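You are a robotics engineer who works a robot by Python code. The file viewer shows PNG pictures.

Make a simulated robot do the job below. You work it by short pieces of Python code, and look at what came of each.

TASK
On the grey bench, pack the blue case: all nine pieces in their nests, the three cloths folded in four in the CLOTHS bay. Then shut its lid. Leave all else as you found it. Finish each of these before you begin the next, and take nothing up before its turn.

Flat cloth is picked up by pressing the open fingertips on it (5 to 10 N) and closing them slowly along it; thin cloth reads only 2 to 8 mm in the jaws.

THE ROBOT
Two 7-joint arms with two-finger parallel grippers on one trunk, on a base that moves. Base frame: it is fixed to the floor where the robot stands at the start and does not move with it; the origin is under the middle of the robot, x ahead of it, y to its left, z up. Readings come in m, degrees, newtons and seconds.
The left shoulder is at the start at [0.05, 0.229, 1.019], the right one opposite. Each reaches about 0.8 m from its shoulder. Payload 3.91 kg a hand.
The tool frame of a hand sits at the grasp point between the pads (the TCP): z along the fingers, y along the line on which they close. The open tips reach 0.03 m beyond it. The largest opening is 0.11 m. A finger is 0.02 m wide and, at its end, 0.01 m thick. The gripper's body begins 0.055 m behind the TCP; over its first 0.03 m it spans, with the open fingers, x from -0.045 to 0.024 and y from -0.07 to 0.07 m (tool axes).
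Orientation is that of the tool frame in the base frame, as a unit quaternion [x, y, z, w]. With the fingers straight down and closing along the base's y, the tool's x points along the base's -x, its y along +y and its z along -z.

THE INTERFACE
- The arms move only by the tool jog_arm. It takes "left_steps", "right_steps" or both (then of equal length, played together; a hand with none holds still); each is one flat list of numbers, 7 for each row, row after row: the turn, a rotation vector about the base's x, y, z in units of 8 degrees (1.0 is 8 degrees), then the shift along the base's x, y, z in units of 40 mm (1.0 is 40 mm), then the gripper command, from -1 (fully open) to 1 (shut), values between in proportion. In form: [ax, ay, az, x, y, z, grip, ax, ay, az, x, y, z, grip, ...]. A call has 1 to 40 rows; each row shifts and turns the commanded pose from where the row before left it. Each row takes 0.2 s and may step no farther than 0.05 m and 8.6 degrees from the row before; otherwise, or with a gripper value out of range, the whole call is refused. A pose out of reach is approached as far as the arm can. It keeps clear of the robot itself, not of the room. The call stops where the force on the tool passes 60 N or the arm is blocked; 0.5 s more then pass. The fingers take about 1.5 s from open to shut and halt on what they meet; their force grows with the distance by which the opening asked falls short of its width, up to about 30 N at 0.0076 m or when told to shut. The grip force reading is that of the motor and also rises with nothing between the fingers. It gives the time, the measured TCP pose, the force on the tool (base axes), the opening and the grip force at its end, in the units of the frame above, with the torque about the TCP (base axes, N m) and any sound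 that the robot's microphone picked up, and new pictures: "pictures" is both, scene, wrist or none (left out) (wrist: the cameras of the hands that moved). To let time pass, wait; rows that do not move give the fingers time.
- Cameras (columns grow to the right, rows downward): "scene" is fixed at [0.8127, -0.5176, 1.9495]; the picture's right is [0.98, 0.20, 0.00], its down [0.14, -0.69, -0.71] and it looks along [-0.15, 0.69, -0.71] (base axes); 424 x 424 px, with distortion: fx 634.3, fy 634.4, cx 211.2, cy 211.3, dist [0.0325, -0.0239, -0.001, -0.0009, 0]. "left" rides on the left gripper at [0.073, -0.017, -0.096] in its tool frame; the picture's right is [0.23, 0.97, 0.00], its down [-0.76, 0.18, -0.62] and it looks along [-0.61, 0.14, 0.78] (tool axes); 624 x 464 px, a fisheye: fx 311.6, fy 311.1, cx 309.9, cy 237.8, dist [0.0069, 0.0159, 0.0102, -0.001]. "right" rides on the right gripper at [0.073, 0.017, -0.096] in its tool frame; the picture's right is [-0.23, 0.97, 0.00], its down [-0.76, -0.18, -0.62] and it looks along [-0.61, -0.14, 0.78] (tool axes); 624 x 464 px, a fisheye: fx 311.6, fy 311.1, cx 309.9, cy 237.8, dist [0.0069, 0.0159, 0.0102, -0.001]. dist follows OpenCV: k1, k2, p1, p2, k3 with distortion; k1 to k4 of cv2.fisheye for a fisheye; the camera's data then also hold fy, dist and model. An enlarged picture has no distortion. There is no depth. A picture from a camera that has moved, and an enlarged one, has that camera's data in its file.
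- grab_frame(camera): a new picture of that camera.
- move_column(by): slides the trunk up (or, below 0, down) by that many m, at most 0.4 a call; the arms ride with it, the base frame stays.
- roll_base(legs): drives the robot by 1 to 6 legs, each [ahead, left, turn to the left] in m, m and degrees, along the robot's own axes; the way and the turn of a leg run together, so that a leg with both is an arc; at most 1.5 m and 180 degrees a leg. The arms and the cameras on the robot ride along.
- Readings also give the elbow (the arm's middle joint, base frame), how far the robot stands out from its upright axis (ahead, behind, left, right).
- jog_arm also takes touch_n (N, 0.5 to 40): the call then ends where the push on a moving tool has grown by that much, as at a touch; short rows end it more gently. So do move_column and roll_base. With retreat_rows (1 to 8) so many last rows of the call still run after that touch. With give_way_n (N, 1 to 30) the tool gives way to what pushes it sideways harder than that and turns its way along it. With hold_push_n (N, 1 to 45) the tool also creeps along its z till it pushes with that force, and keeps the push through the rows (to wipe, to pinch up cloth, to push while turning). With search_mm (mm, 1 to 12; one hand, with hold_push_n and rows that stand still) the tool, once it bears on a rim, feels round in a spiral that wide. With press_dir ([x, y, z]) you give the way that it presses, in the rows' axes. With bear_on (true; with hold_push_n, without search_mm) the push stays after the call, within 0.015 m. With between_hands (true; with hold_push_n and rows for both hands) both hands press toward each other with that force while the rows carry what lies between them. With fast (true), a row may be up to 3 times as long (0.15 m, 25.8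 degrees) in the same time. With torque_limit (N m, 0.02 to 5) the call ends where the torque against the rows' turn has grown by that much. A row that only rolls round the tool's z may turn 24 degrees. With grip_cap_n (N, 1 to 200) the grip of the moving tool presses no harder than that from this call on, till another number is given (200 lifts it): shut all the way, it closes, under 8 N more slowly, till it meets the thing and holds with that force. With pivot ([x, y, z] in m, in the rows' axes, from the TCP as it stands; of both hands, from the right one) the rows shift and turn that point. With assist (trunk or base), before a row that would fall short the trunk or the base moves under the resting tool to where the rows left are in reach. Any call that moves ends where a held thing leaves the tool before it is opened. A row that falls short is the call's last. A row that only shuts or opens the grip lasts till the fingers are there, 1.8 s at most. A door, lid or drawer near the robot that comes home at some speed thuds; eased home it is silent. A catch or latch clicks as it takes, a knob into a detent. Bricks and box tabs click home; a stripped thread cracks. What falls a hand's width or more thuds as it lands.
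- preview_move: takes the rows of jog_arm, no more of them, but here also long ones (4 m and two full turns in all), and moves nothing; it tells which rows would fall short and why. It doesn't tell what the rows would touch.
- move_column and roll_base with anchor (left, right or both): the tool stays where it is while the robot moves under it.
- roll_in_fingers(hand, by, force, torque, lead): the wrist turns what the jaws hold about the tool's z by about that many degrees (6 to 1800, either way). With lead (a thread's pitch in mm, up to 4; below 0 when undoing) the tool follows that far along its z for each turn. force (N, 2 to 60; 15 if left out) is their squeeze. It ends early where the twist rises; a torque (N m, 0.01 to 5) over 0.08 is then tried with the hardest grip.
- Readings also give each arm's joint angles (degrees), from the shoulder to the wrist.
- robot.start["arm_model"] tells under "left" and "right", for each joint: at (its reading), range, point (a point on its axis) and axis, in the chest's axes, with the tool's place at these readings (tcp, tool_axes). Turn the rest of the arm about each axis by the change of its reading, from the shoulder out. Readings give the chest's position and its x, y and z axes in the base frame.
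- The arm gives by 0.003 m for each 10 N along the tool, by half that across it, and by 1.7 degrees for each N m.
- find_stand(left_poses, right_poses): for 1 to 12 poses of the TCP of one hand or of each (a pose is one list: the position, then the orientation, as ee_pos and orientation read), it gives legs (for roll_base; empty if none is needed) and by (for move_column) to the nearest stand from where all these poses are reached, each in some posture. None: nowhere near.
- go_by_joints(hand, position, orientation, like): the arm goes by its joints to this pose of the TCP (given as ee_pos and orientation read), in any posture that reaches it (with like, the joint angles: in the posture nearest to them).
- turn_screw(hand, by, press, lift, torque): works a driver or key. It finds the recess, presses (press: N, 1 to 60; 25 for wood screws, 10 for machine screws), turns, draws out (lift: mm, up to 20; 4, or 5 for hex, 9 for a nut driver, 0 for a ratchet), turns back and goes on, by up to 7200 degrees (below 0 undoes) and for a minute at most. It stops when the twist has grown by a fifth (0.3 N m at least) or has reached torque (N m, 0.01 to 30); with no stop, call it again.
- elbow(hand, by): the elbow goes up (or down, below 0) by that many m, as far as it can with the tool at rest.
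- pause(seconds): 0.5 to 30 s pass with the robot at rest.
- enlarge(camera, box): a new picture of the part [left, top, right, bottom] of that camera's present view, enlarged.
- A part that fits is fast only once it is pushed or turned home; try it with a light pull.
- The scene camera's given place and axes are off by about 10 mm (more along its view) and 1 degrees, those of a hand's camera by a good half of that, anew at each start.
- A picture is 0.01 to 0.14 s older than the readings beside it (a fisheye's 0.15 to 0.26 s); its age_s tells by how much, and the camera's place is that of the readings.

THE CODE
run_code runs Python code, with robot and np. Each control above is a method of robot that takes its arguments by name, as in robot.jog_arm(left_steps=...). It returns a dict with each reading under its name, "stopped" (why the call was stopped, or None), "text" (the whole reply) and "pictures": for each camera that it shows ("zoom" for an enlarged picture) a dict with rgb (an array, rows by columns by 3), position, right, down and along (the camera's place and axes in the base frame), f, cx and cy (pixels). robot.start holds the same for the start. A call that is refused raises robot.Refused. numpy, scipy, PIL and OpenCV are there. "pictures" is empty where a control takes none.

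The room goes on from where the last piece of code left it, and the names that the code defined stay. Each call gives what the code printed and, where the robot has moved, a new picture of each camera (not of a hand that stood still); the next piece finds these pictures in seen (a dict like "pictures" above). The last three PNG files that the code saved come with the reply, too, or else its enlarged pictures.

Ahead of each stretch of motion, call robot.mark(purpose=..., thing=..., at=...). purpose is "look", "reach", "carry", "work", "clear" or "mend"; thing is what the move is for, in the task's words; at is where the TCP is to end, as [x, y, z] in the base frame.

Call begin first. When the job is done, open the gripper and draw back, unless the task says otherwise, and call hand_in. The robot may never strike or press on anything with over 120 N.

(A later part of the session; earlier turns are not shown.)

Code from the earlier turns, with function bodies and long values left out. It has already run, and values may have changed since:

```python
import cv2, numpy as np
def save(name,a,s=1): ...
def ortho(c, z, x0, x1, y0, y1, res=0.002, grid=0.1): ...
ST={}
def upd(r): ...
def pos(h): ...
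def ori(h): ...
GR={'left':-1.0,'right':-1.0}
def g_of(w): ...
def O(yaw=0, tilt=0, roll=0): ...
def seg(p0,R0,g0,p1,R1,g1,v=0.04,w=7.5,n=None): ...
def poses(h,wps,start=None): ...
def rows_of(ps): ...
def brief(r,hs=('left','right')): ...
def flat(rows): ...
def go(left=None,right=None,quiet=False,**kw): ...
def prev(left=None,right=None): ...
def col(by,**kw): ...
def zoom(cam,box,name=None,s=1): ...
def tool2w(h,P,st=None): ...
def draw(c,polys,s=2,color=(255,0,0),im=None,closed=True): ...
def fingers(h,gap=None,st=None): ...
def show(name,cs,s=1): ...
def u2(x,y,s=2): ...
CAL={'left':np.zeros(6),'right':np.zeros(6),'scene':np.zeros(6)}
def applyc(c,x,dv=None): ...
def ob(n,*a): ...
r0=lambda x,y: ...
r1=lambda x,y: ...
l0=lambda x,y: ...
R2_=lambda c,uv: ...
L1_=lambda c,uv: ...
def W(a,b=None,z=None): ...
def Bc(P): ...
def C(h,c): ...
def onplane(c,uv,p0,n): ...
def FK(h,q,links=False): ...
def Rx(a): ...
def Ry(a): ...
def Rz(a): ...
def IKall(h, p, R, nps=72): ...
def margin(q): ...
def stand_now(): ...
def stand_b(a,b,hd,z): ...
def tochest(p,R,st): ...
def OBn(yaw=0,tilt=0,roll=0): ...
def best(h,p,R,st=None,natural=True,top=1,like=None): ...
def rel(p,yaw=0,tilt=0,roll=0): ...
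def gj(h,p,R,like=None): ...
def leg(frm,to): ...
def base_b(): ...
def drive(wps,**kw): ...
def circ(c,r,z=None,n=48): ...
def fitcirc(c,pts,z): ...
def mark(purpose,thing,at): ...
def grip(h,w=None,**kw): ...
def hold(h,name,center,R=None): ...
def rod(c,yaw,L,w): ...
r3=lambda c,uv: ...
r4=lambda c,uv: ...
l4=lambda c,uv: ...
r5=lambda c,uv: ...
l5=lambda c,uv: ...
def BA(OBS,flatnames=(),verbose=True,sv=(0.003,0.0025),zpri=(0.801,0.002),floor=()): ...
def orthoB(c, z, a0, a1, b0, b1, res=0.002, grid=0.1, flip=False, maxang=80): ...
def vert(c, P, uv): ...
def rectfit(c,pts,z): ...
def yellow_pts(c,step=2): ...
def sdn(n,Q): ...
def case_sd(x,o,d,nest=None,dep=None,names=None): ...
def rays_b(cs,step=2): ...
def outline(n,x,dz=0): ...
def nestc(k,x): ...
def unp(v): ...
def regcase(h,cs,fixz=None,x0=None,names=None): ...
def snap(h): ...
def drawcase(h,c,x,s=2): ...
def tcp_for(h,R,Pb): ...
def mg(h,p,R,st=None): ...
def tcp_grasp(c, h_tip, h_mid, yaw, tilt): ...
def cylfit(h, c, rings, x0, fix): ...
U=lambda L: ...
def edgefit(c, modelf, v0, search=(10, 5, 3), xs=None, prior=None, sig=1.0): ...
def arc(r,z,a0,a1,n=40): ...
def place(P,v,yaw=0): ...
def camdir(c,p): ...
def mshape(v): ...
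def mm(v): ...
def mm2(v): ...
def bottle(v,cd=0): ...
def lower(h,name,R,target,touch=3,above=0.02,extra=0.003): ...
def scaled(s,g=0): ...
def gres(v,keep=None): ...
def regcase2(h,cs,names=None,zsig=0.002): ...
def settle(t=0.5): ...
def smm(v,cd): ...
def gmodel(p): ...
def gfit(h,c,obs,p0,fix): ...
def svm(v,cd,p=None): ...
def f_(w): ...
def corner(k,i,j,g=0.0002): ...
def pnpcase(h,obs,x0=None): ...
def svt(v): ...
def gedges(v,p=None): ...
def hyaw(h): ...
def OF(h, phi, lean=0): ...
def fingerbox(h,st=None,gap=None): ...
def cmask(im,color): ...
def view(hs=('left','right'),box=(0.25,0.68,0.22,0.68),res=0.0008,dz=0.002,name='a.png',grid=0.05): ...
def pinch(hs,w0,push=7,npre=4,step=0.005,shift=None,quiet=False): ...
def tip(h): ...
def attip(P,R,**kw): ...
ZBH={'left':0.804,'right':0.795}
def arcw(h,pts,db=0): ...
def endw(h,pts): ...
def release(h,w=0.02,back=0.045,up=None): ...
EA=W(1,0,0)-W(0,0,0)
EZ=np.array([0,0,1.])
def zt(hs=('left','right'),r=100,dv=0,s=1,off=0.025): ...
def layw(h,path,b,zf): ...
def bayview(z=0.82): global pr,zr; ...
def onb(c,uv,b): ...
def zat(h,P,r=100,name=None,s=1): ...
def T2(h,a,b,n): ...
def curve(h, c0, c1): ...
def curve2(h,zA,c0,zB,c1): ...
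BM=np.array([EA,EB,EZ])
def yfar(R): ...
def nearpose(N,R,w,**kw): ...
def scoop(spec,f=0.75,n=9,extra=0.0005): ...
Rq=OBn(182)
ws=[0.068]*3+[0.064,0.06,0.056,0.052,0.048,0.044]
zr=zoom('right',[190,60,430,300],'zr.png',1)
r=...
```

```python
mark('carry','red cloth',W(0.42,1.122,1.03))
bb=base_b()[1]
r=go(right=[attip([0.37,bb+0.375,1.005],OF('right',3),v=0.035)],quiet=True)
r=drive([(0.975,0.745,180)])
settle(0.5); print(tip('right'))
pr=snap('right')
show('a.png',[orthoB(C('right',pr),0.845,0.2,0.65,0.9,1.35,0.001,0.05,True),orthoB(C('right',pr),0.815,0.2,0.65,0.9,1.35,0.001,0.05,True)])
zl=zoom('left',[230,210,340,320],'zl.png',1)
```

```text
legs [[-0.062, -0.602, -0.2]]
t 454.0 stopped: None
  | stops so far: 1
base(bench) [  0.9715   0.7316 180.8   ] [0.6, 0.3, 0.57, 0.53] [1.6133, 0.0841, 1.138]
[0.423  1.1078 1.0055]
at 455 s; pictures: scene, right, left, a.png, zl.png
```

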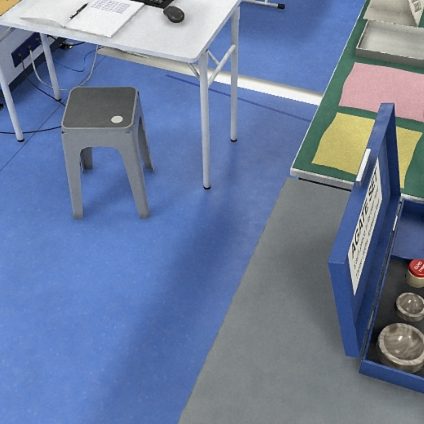

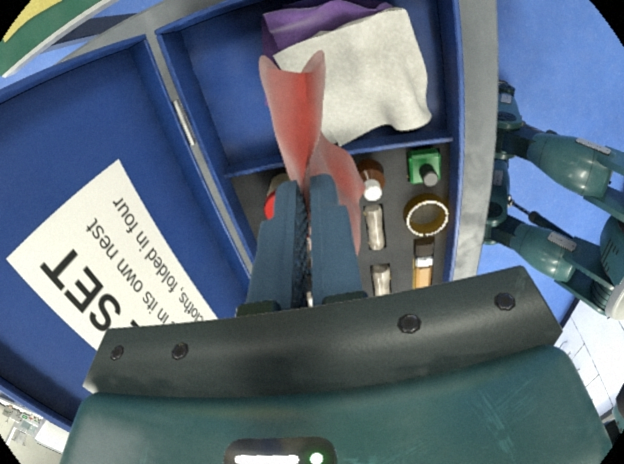

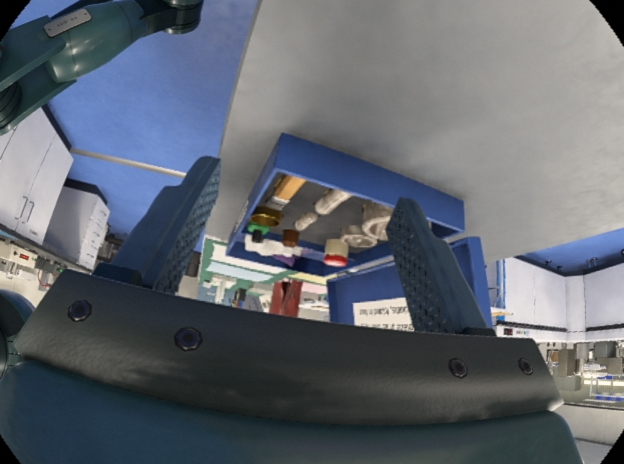

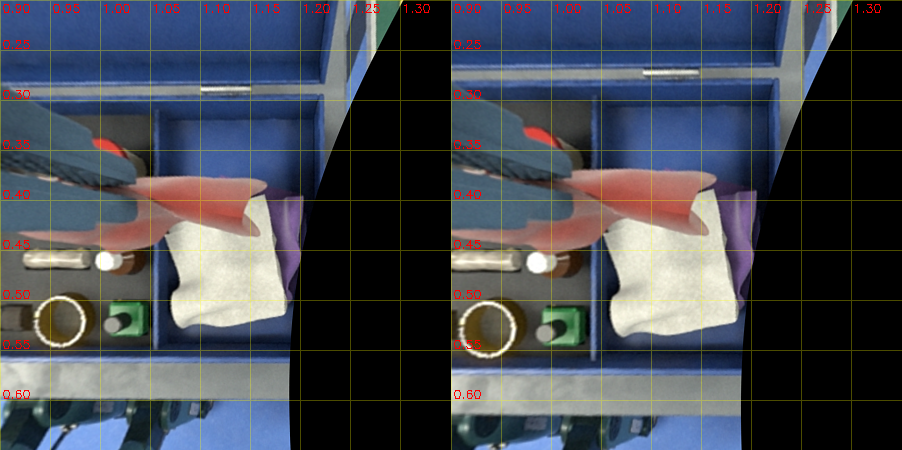

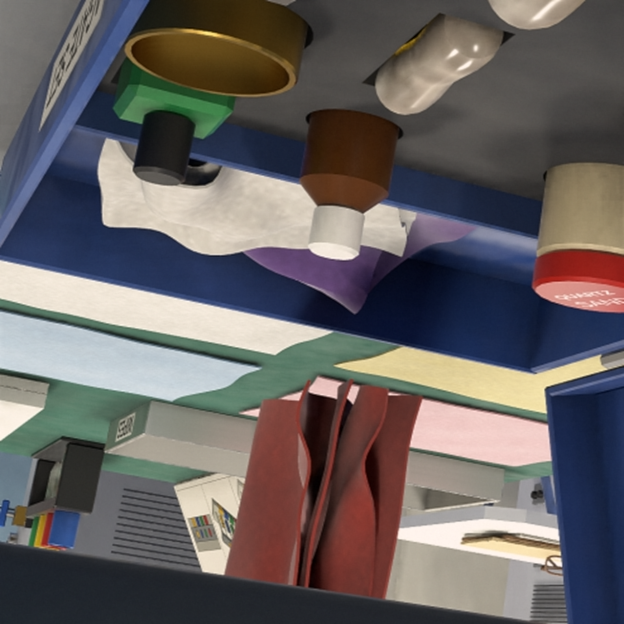

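```python
mark('carry','red cloth',W(0.495,1.125,0.872))
path=[(0.372,0.95,4,2),(0.356,0.922,6,2),(0.375,0.907,10,2),(0.40,0.892,15,2),(0.428,0.874,21,2),(0.456,0.857,26,2),(0.48,0.846,30,2)]
r=go(right=layw('right',path,1.125,0)+[dict(n=1)])
zt(('right',),r=170)
zl=zoom('left',[230,210,340,320],'zl.png',1)
```

```text
t 458.6 stopped: None
  right p [1.2125, 0.5516, 0.872] q [0.737, 0.625, -0.167, -0.194] F [0.2, -0.1, 0.1] T [-0.02, -0.01, -0.01] gap 0.0046 gf 30.1 
     j [60.6, 80.3, -76.5, 110.5, 61.3, -52.5, -50.8] elb [1.584, 0.626, 1.1069]
  | right joints allow a turn about the tool's z of: [220.0, -120.0]
  | stops so far: 1
at 459 s; pictures: scene, right, zright.png, zl.png
```

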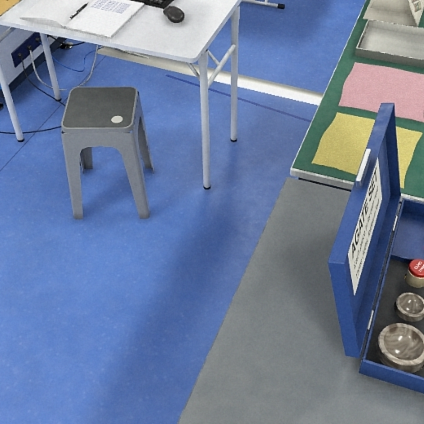

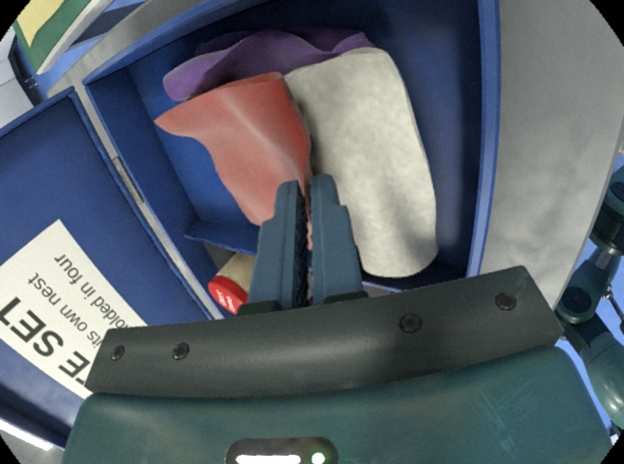

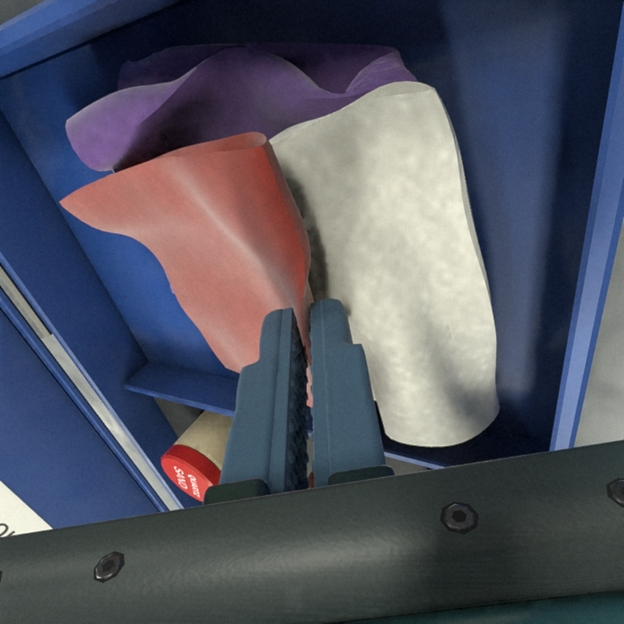

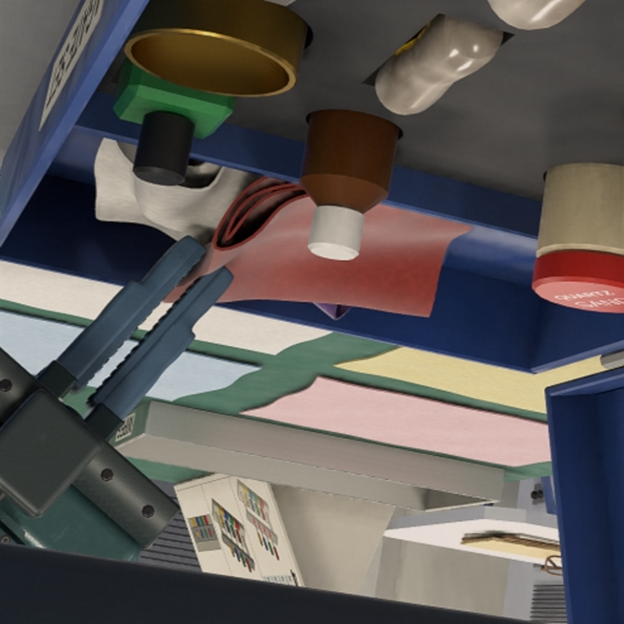

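```python
mark('clear','red cloth',W(0.46,1.12,0.995))
Rr=[dict(w=0.024,d=EZ*0.002+EA*0.003,n=2),dict(n=1),attip([0.503,1.125,0.868],OF('right',30),n=2),attip([0.515,1.125,0.895],OF('right',25),n=2),attip([0.455,1.125,0.965],OF('right',5),w=0.07),dict(n=2)]
r=go(right=Rr)
bayview(0.83)
zl=zoom('left',[230,210,340,320],'zl.png',1)
```

```text
t 461.4 stopped: None
  right p [1.1749, 0.5592, 0.9951] q [0.764, 0.644, -0.029, -0.036] F [0.8, -0.3, 0.2] T [0.03, 0.09, 0.0] gap 0.0695 gf 0.1 
     j [79.5, 61.4, -66.6, 85.6, 81.5, -98.8, -67.3] elb [1.481, 0.603, 1.116]
  | right joints allow a turn about the tool's z of: [240.0, -100.0]
  | stops so far: 1
at 461 s; pictures: scene, right, a.png, zr.png, zl.png
```

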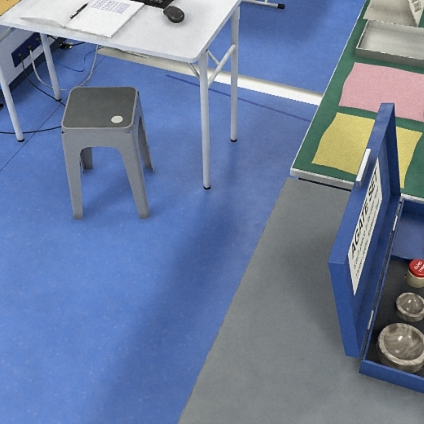

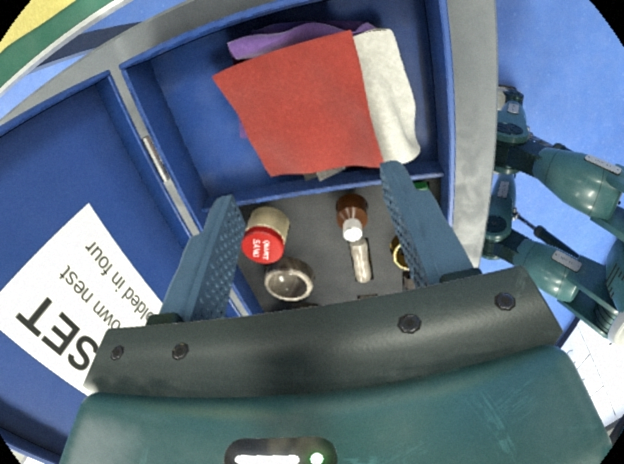

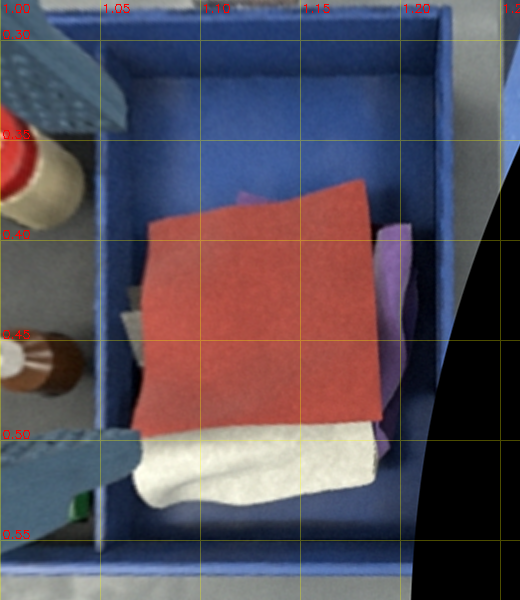

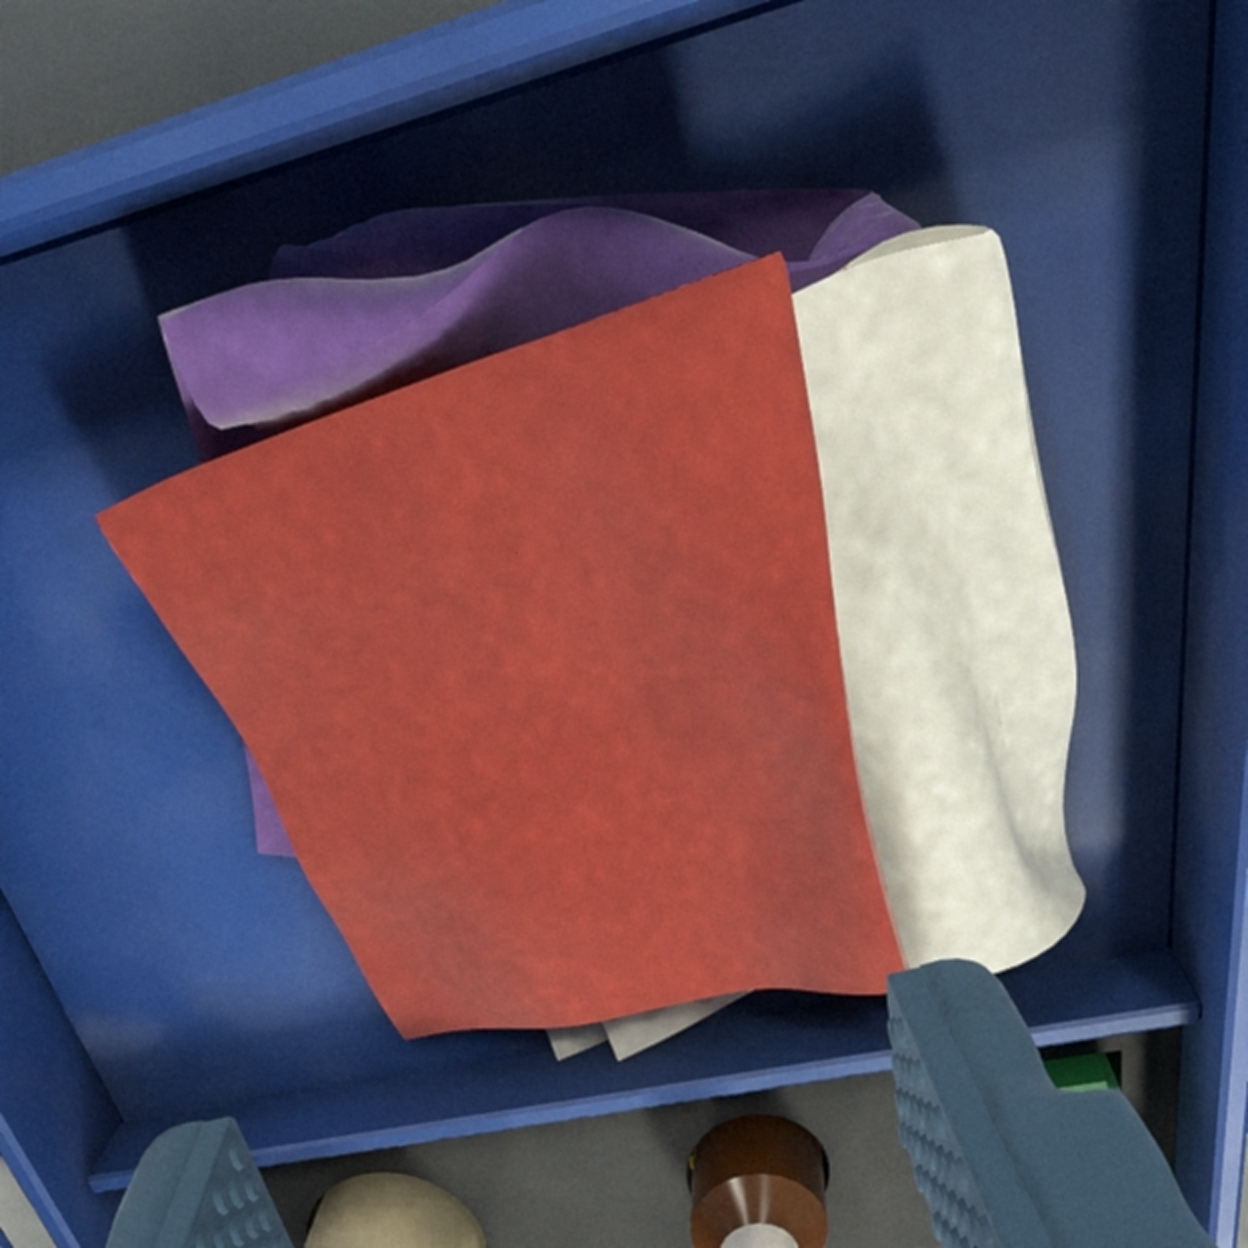

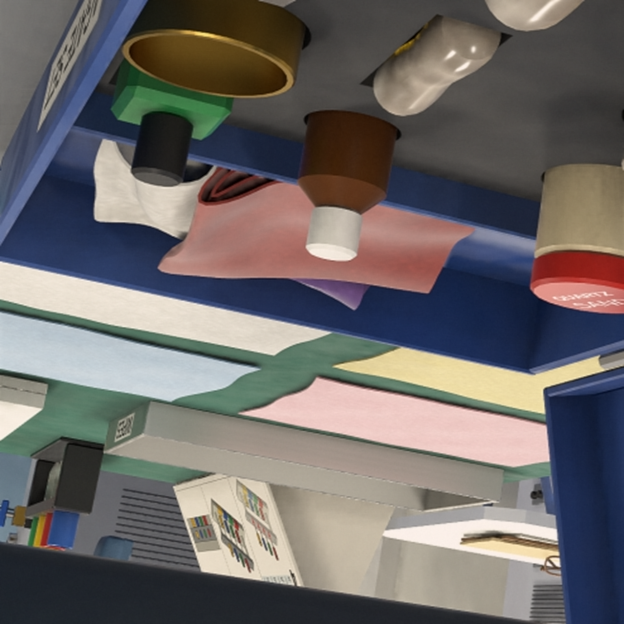

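```python
zh=zoom('scene',[330,130,400,200],'zl.png',2)
zlid=zoom('scene',[224,90,424,400],'zr.png',2)
print(CAL.keys())
```

```text
dict_keys(['left', 'right', 'scene'])
at 461 s; pictures: zl.png, zr.png
```

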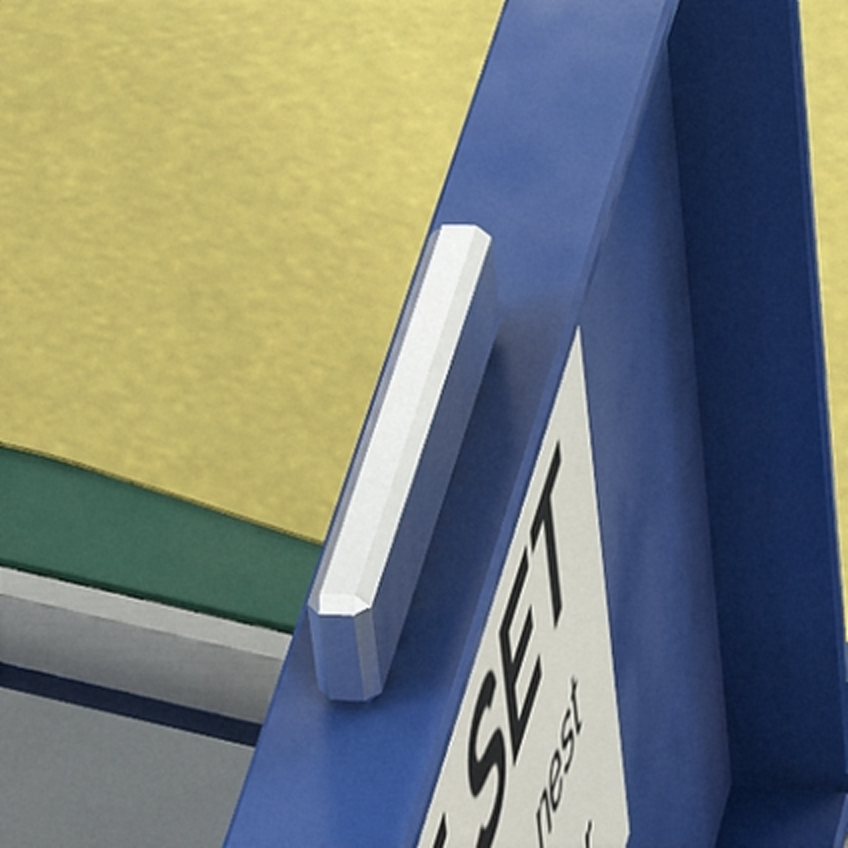

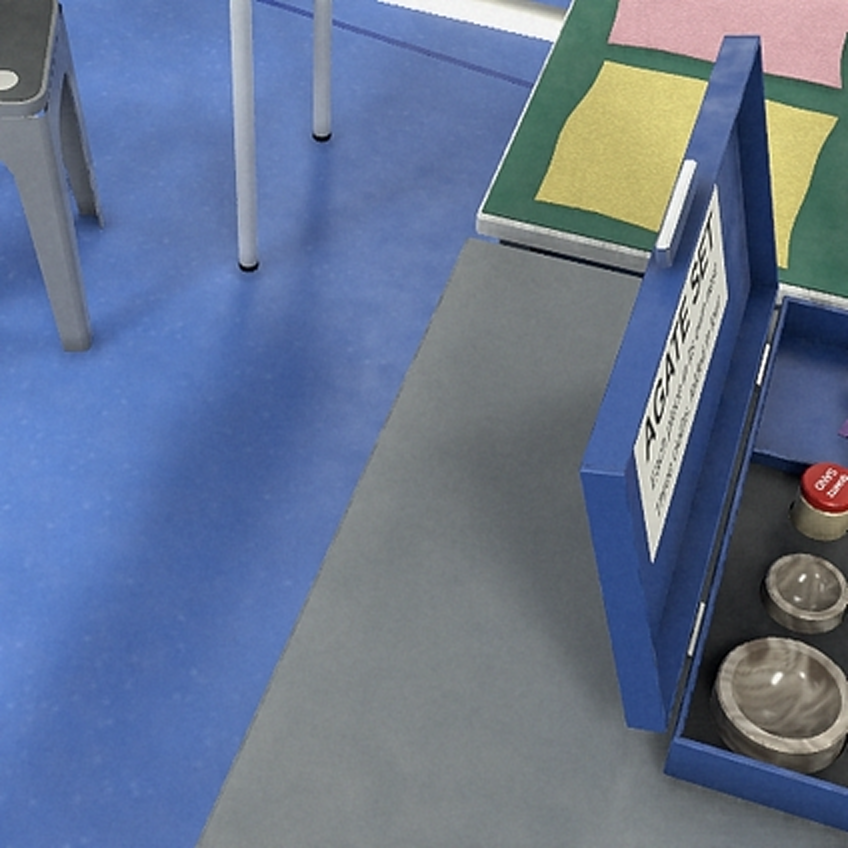

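```python
RLk=OBn(95,25,0)
print(mg('left',Bc(attip([0.46,0.87,1.0],RLk)['p']),RLk))
mark('work','purple cloth',W(0.425,1.197,0.843))
r=go(left=[attip([0.46,0.87,1.0],RLk,w=0.08)],right=[attip([0.425,1.196,0.865],OF('right',0),w=0.04,v=0.03)],quiet=True)
r=go(right=[attip([0.425,1.196,0.804],OF('right',0),v=0.01)],touch_n=7)
print(tip('right'))
zt(('right',),r=170)
zl=zat('left',(0.43,1.08,0.82),55,'zl.png',2)
```

```text
23
t 467.0 stopped: stopped in row 7 (right hand): the force on the tool changed by as much as was asked; the commanded pose now lies on the row's line, as far along as the tool got
  right p [1.1545, 0.6335, 0.8378] q [0.767, 0.642, -0.001, -0.003] F [1.2, -0.4, 3.3] T [0.02, 0.03, 0.0] gap 0.0395 gf 0.1 
     j [68.0, 52.7, -71.9, 56.6, 78.7, -82.6, -86.5] elb [1.449, 0.5801, 1.068]
  | right joints allow a turn about the tool's z of: [260.0, -80.0]
  | stops so far: 1
  | stopped in row 7 (right hand): the force on the tool changed by as much as was asked; the commanded pose now lies on the row's line, as far along as the tool got
[0.4246 1.1957 0.8078]
at 469 s; pictures: scene, right, left, zright.png, zl.png
```

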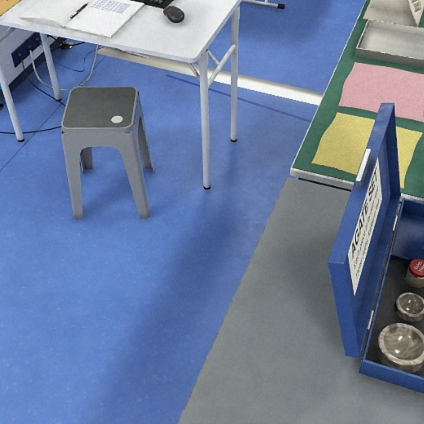

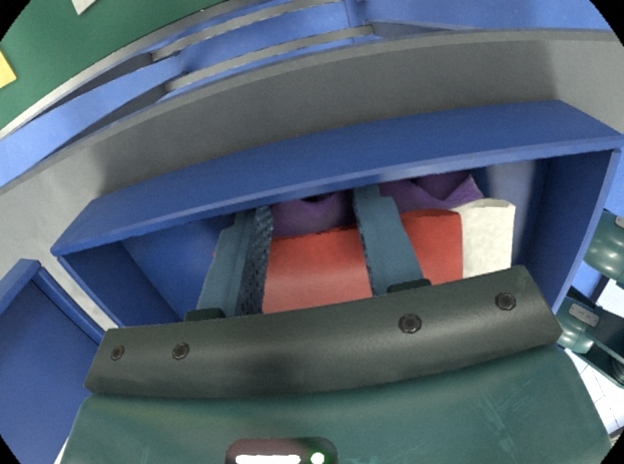

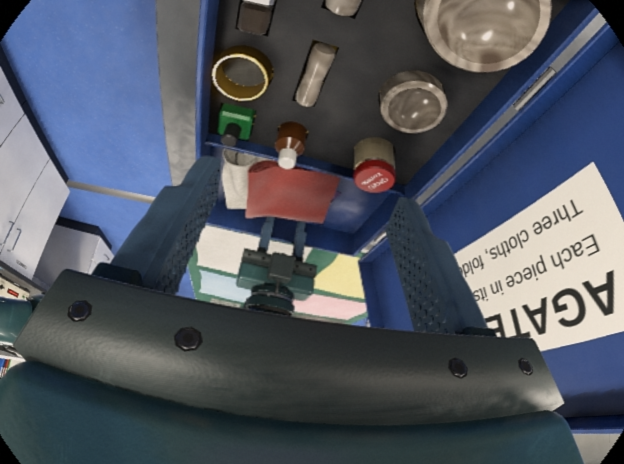

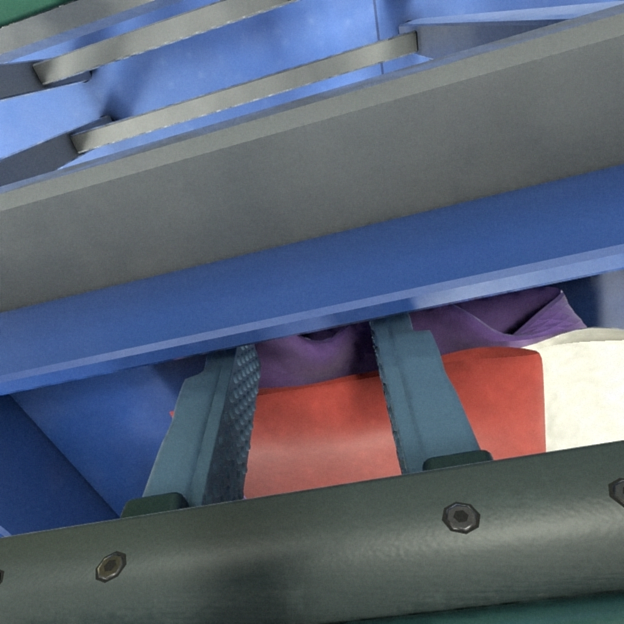

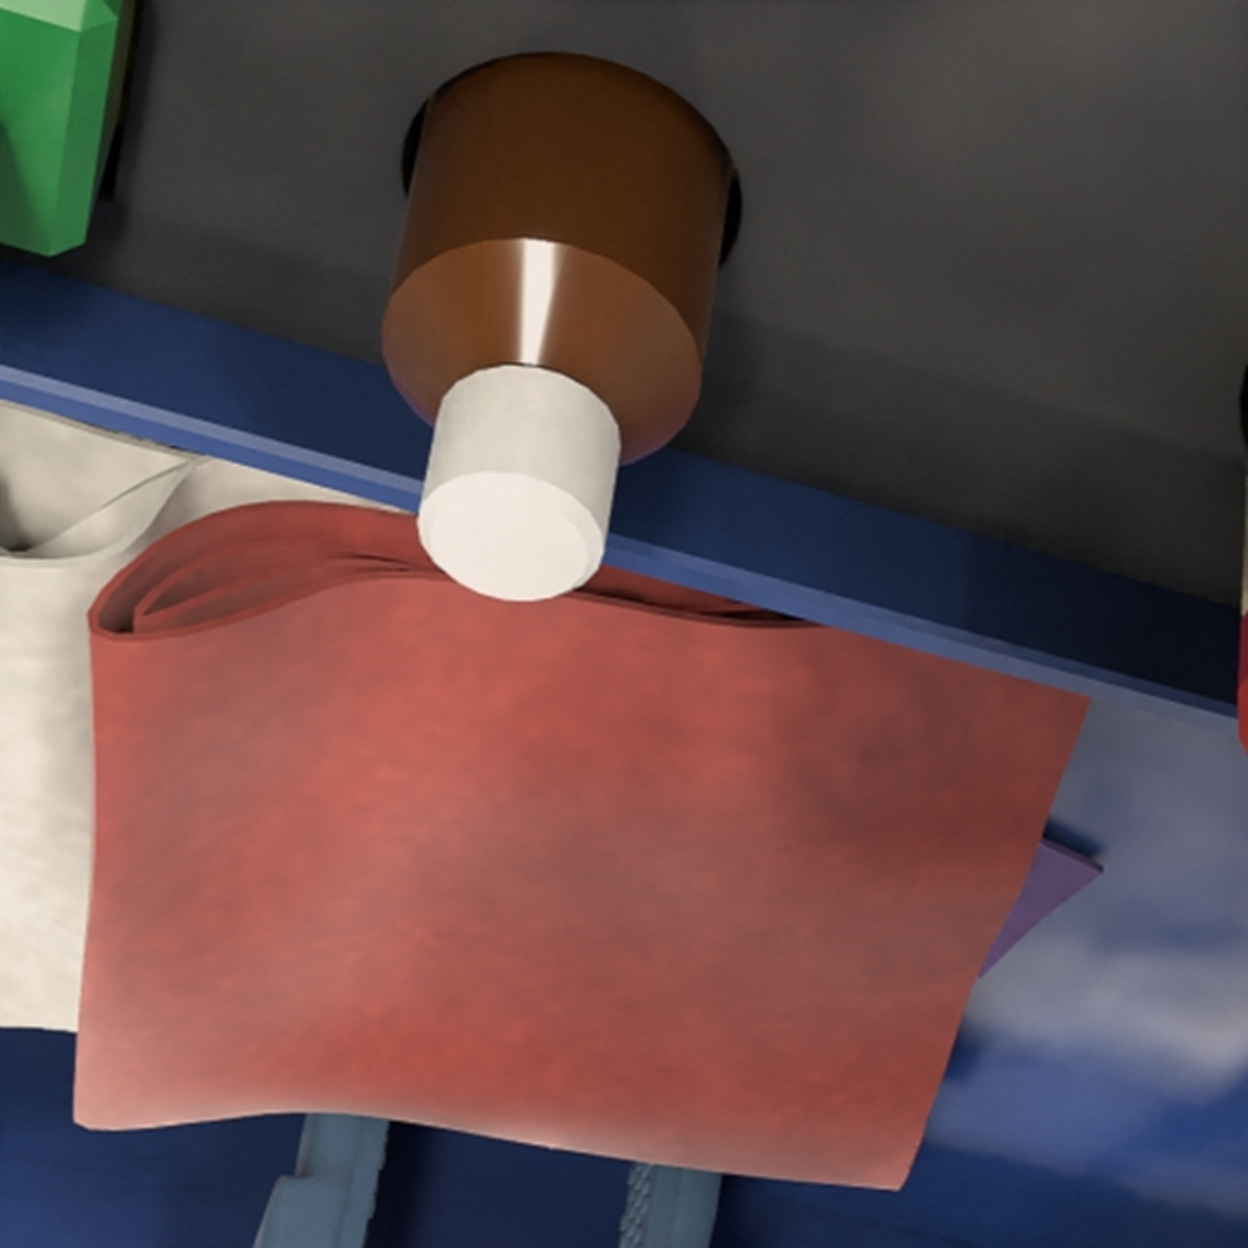

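```python
mark('work','white cloth',W(0.513,1.083,0.843))
r=go(right=[dict(d=EZ*0.06,v=0.03),attip([0.513,1.084,0.868],OF('right',0),w=0.006,v=0.035)],quiet=True)
r=go(right=[attip([0.513,1.084,0.804],OF('right',0),v=0.01)],touch_n=7); print(tip('right'))
mark('clear','white cloth',W(0.46,1.125,1.0))
r=go(right=[dict(d=EZ*0.06,v=0.03),attip([0.46,1.125,0.97],OF('right',10),w=0.06),dict(n=2)])
bayview(0.825)
zl=zat('left',(0.45,1.11,0.82),60,'zl.png',2)
```

```text
t 473.5 stopped: stopped in row 7 (right hand): the force on the tool changed by as much as was asked; the commanded pose now lies on the row's line, as far along as the tool got
  right p [1.2222, 0.5087, 0.852] q [0.764, 0.645, 0.001, 0.002] F [1.3, 0.0, 3.4] T [0.08, 0.12, -0.01] gap 0.0051 gf 0.1 
     j [63.9, 63.9, -73.2, 96.8, 78.2, -84.7, -57.8] elb [1.504, 0.606, 1.074]
  | right joints allow a turn about the tool's z of: [230.0, -110.0]
  | stops so far: 1
  | stopped in row 7 (right hand): the force on the tool changed by as much as was asked; the commanded pose now lies on the row's line, as far along as the tool got
[0.5129 1.0842 0.822 ]
t 475.1 stopped: None
  right p [1.1831, 0.5571, 0.9984] q [0.761, 0.643, -0.055, -0.065] F [0.7, -0.3, 0.0] T [0.04, 0.08, -0.01] gap 0.0593 gf 0.0 
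     j [76.8, 65.1, -63.5, 91.7, 80.6, -95.7, -65.6] elb [1.5001, 0.6111, 1.1121]
  | right joints allow a turn about the tool's z of: [240.0, -100.0]
  | stops so far: 1
at 475 s; pictures: scene, right, a.png, zr.png, zl.png
```

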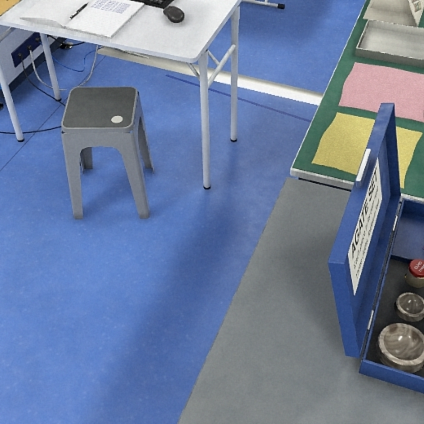

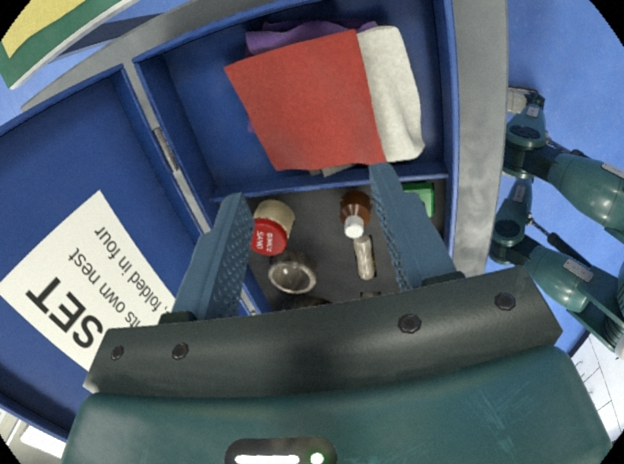

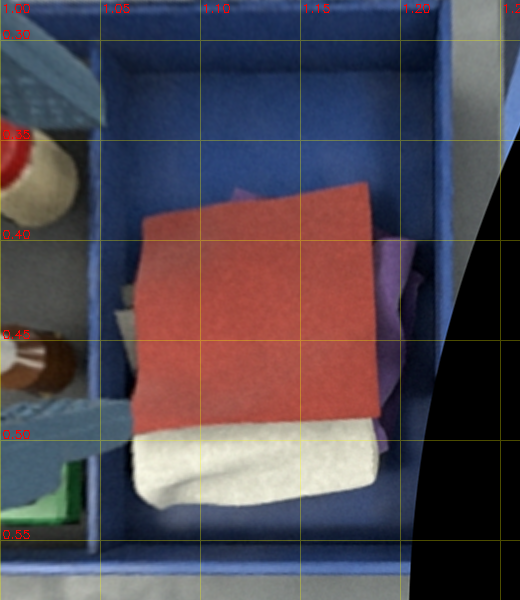

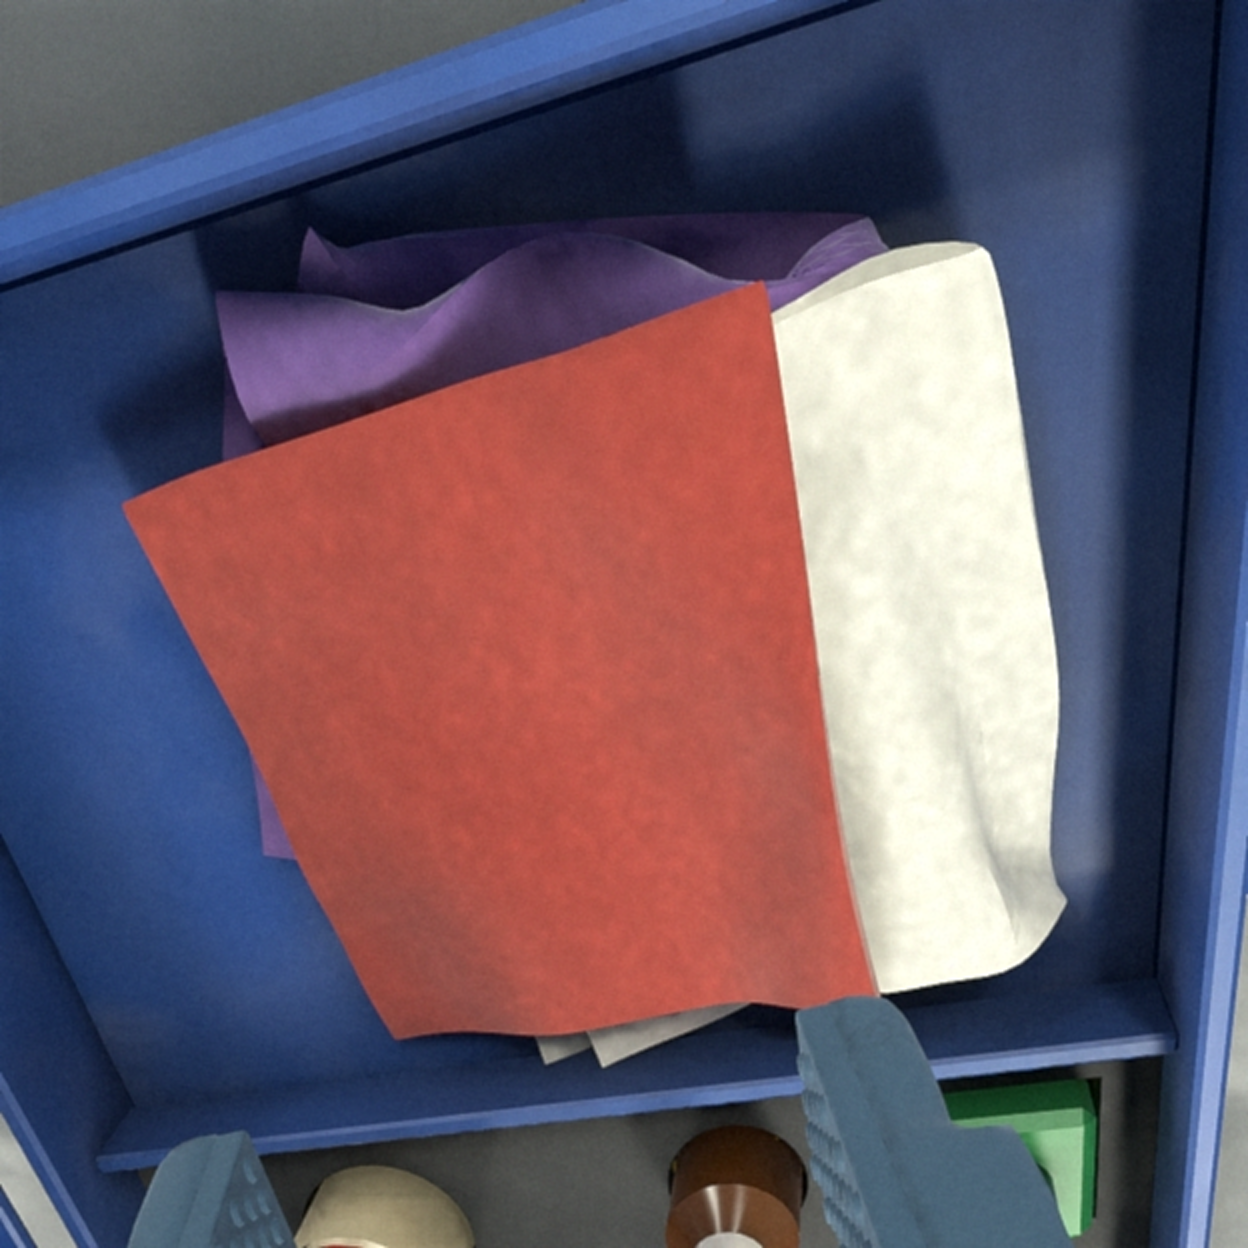

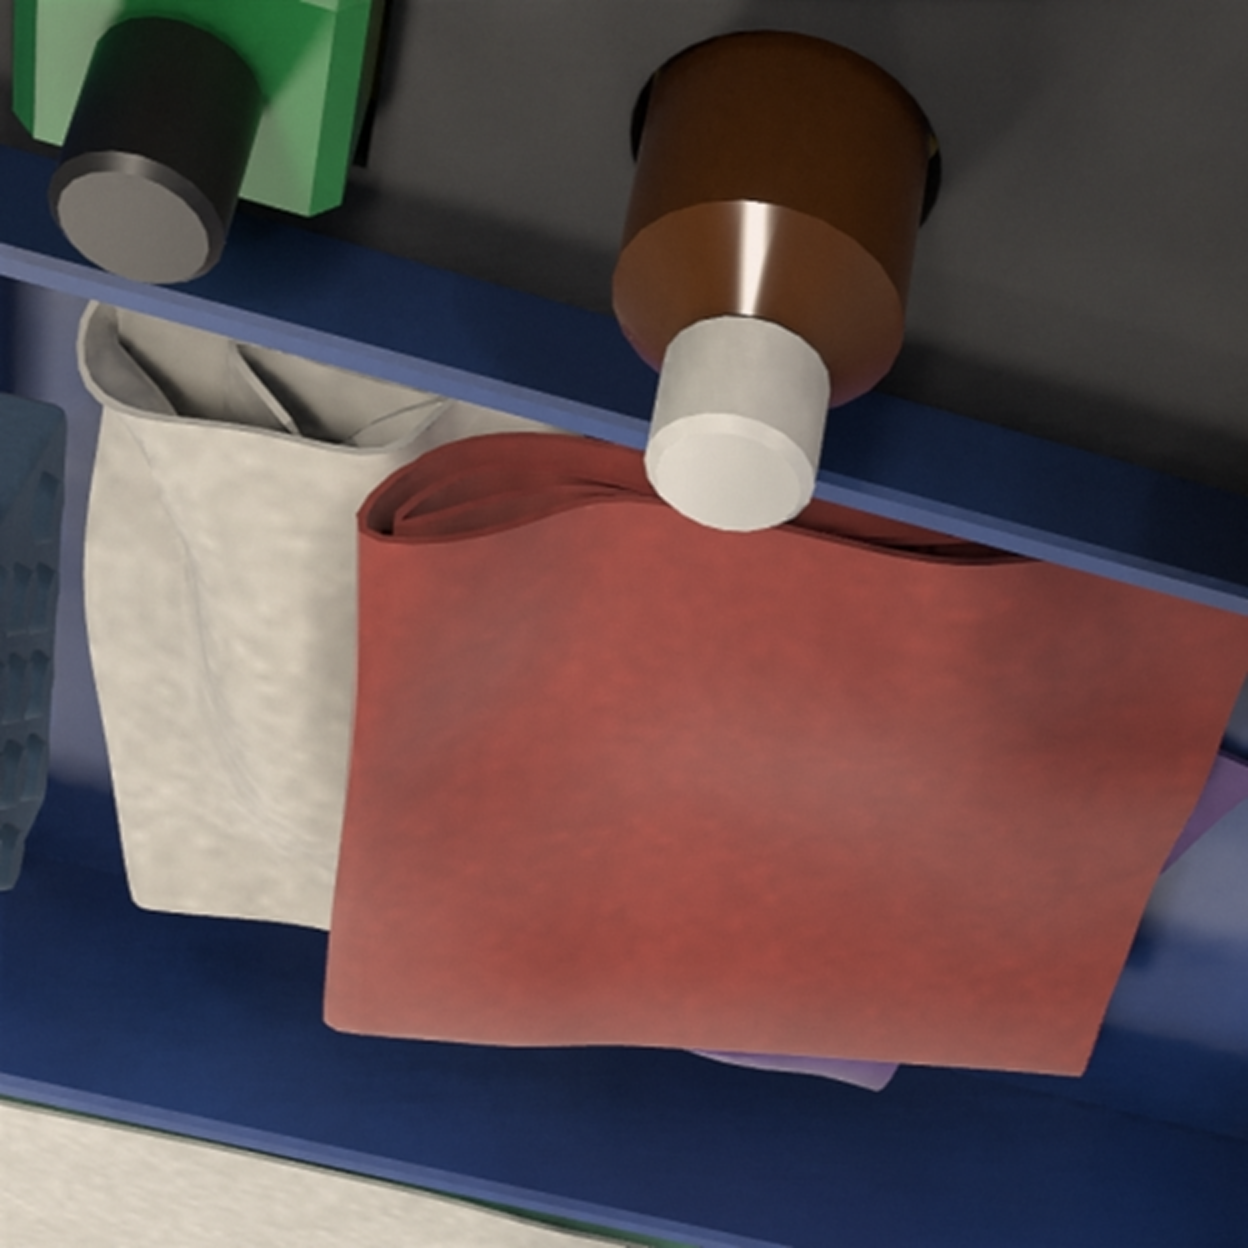

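```python
c=C('scene',zlid); c2=C('scene',zh)
def cb(c,uv,b): return onb(c,u2(*uv),b).round(4)
for n,uv in [('outer top',(581,473)),('rim top',(622,474)),('outer bottom',(627,727)),('rim bottom',(665,729)),('case corner top',(674,737)),('case corner bottom',(664,775))]:
    print(n,cb(c,uv,0.727))
for n,uv in [('outer top',(726,37)),('rim top',(761,37)),('rim bottom',(778,290))]:
    print(n,cb(c,uv,1.222))
for b in (0.91,0.92,0.93): print('tab near end',b,[cb(c2,uv,b) for uv in [(309,608),(372,608),(318,690),(382,690)]])
for b in (1.02,1.03,1.04): print('tab far end',b,[cb(c2,uv,b) for uv in [(433,234),(491,238)]])
pl=snap('left'); zl=zoom('left',[190,0,560,230],'zl.png',2)
```

```text
outer top [0.2103 0.727  1.129 ]
rim top [0.2346 0.727  1.1386]
outer bottom [0.2767 0.727  0.8811]
rim bottom [0.3019 0.727  0.8932]
case corner top [0.3092 0.727  0.8873]
case corner bottom [0.3104 0.727  0.8376]
outer top [0.2051 1.222  1.1277]
rim top [0.2318 1.222  1.1347]
rim bottom [0.2987 1.222  0.879 ]
tab near end 0.91 [array([0.2106, 0.91  , 1.1634]), array([0.2198, 0.91  , 1.1665]), array([0.2146, 0.91  , 1.1478]), array([0.2239, 0.91  , 1.151 ])]
tab near end 0.92 [array([0.2098, 0.92  , 1.1548]), array([0.2191, 0.92  , 1.1578]), array([0.2138, 0.92  , 1.1389]), array([0.2233, 0.92  , 1.1422])]
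tab near end 0.93 [array([0.209 , 0.93  , 1.1461]), array([0.2184, 0.93  , 1.1492]), array([0.213 , 0.93  , 1.1301]), array([0.2226, 0.93  , 1.1334])]
tab far end 1.02 [array([0.2085, 1.02  , 1.1523]), array([0.2177, 1.02  , 1.1542])]
tab far end 1.03 [array([0.2078, 1.03  , 1.1444]), array([0.217 , 1.03  , 1.1464])]
tab far end 1.04 [array([0.207 , 1.04  , 1.1366]), array([0.2164, 1.04  , 1.1386])]
at 475 s; pictures: zl.png
```

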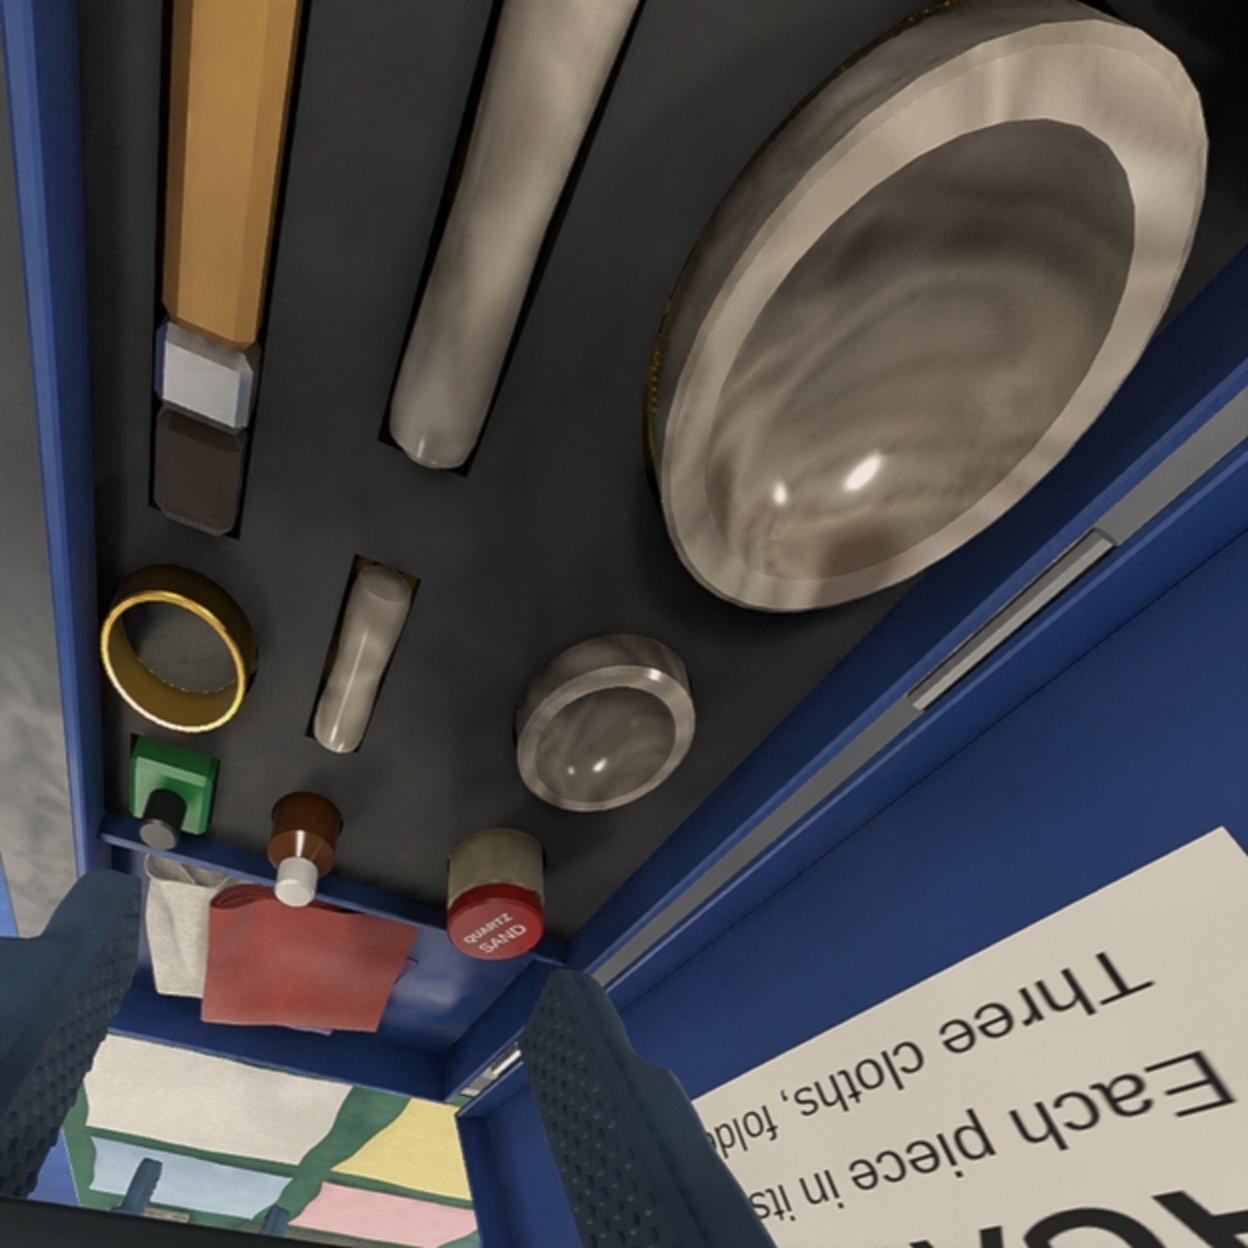

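```python
HG=np.array([0.291,0.847]); 
def lidp(th,r=0.284,d=0.014,b=0.975,H=None):
    H=HG if H is None else H; t=np.radians(th)
    return np.array([H[0]+r*np.cos(t)-d*np.sin(t),b,H[1]+r*np.sin(t)+d*np.cos(t)])
def atpiv(P,R,over=0.006,**kw): return attip(np.array(P)+over*(BM@R.apply([0,0,1])),R,**kw)
for tl in (45,55,65,75):
    R=OBn(180,tl); print(tl,[mg('right',Bc(atpiv(lidp(th),R)['p']),R) for th in (104.7,90,70,50,30,15,0)])
print(best('right',atpiv(lidp(104.7),OBn(180,60))['p'],OBn(180,60)),best('right',atpiv(lidp(0),OBn(180,50))['p'],OBn(180,50)))
print(ST['right_joint angles'])
```

```text
45 [38, 49, 42, 19, 2, None, 1]
55 [52, 55, 34, 12, None, None, 0]
65 [60, 53, 28, 8, None, None, 2]
75 [62, 48, 24, 5, None, None, 7]
[(57, array([ 97.,  34., -86.,  65.,  56., -51.,  43.]), array([0.65, 1.11, 1.17]))] [(0, array([-17.,   1.,   4., 144.,   4., -77.,  -1.]), array([0.99, 0.97, 0.83]))]
[76.8, 65.1, -63.5, 91.7, 80.6, -95.7, -65.6]
at 475 s; pictures: none, as the robot has not moved
```

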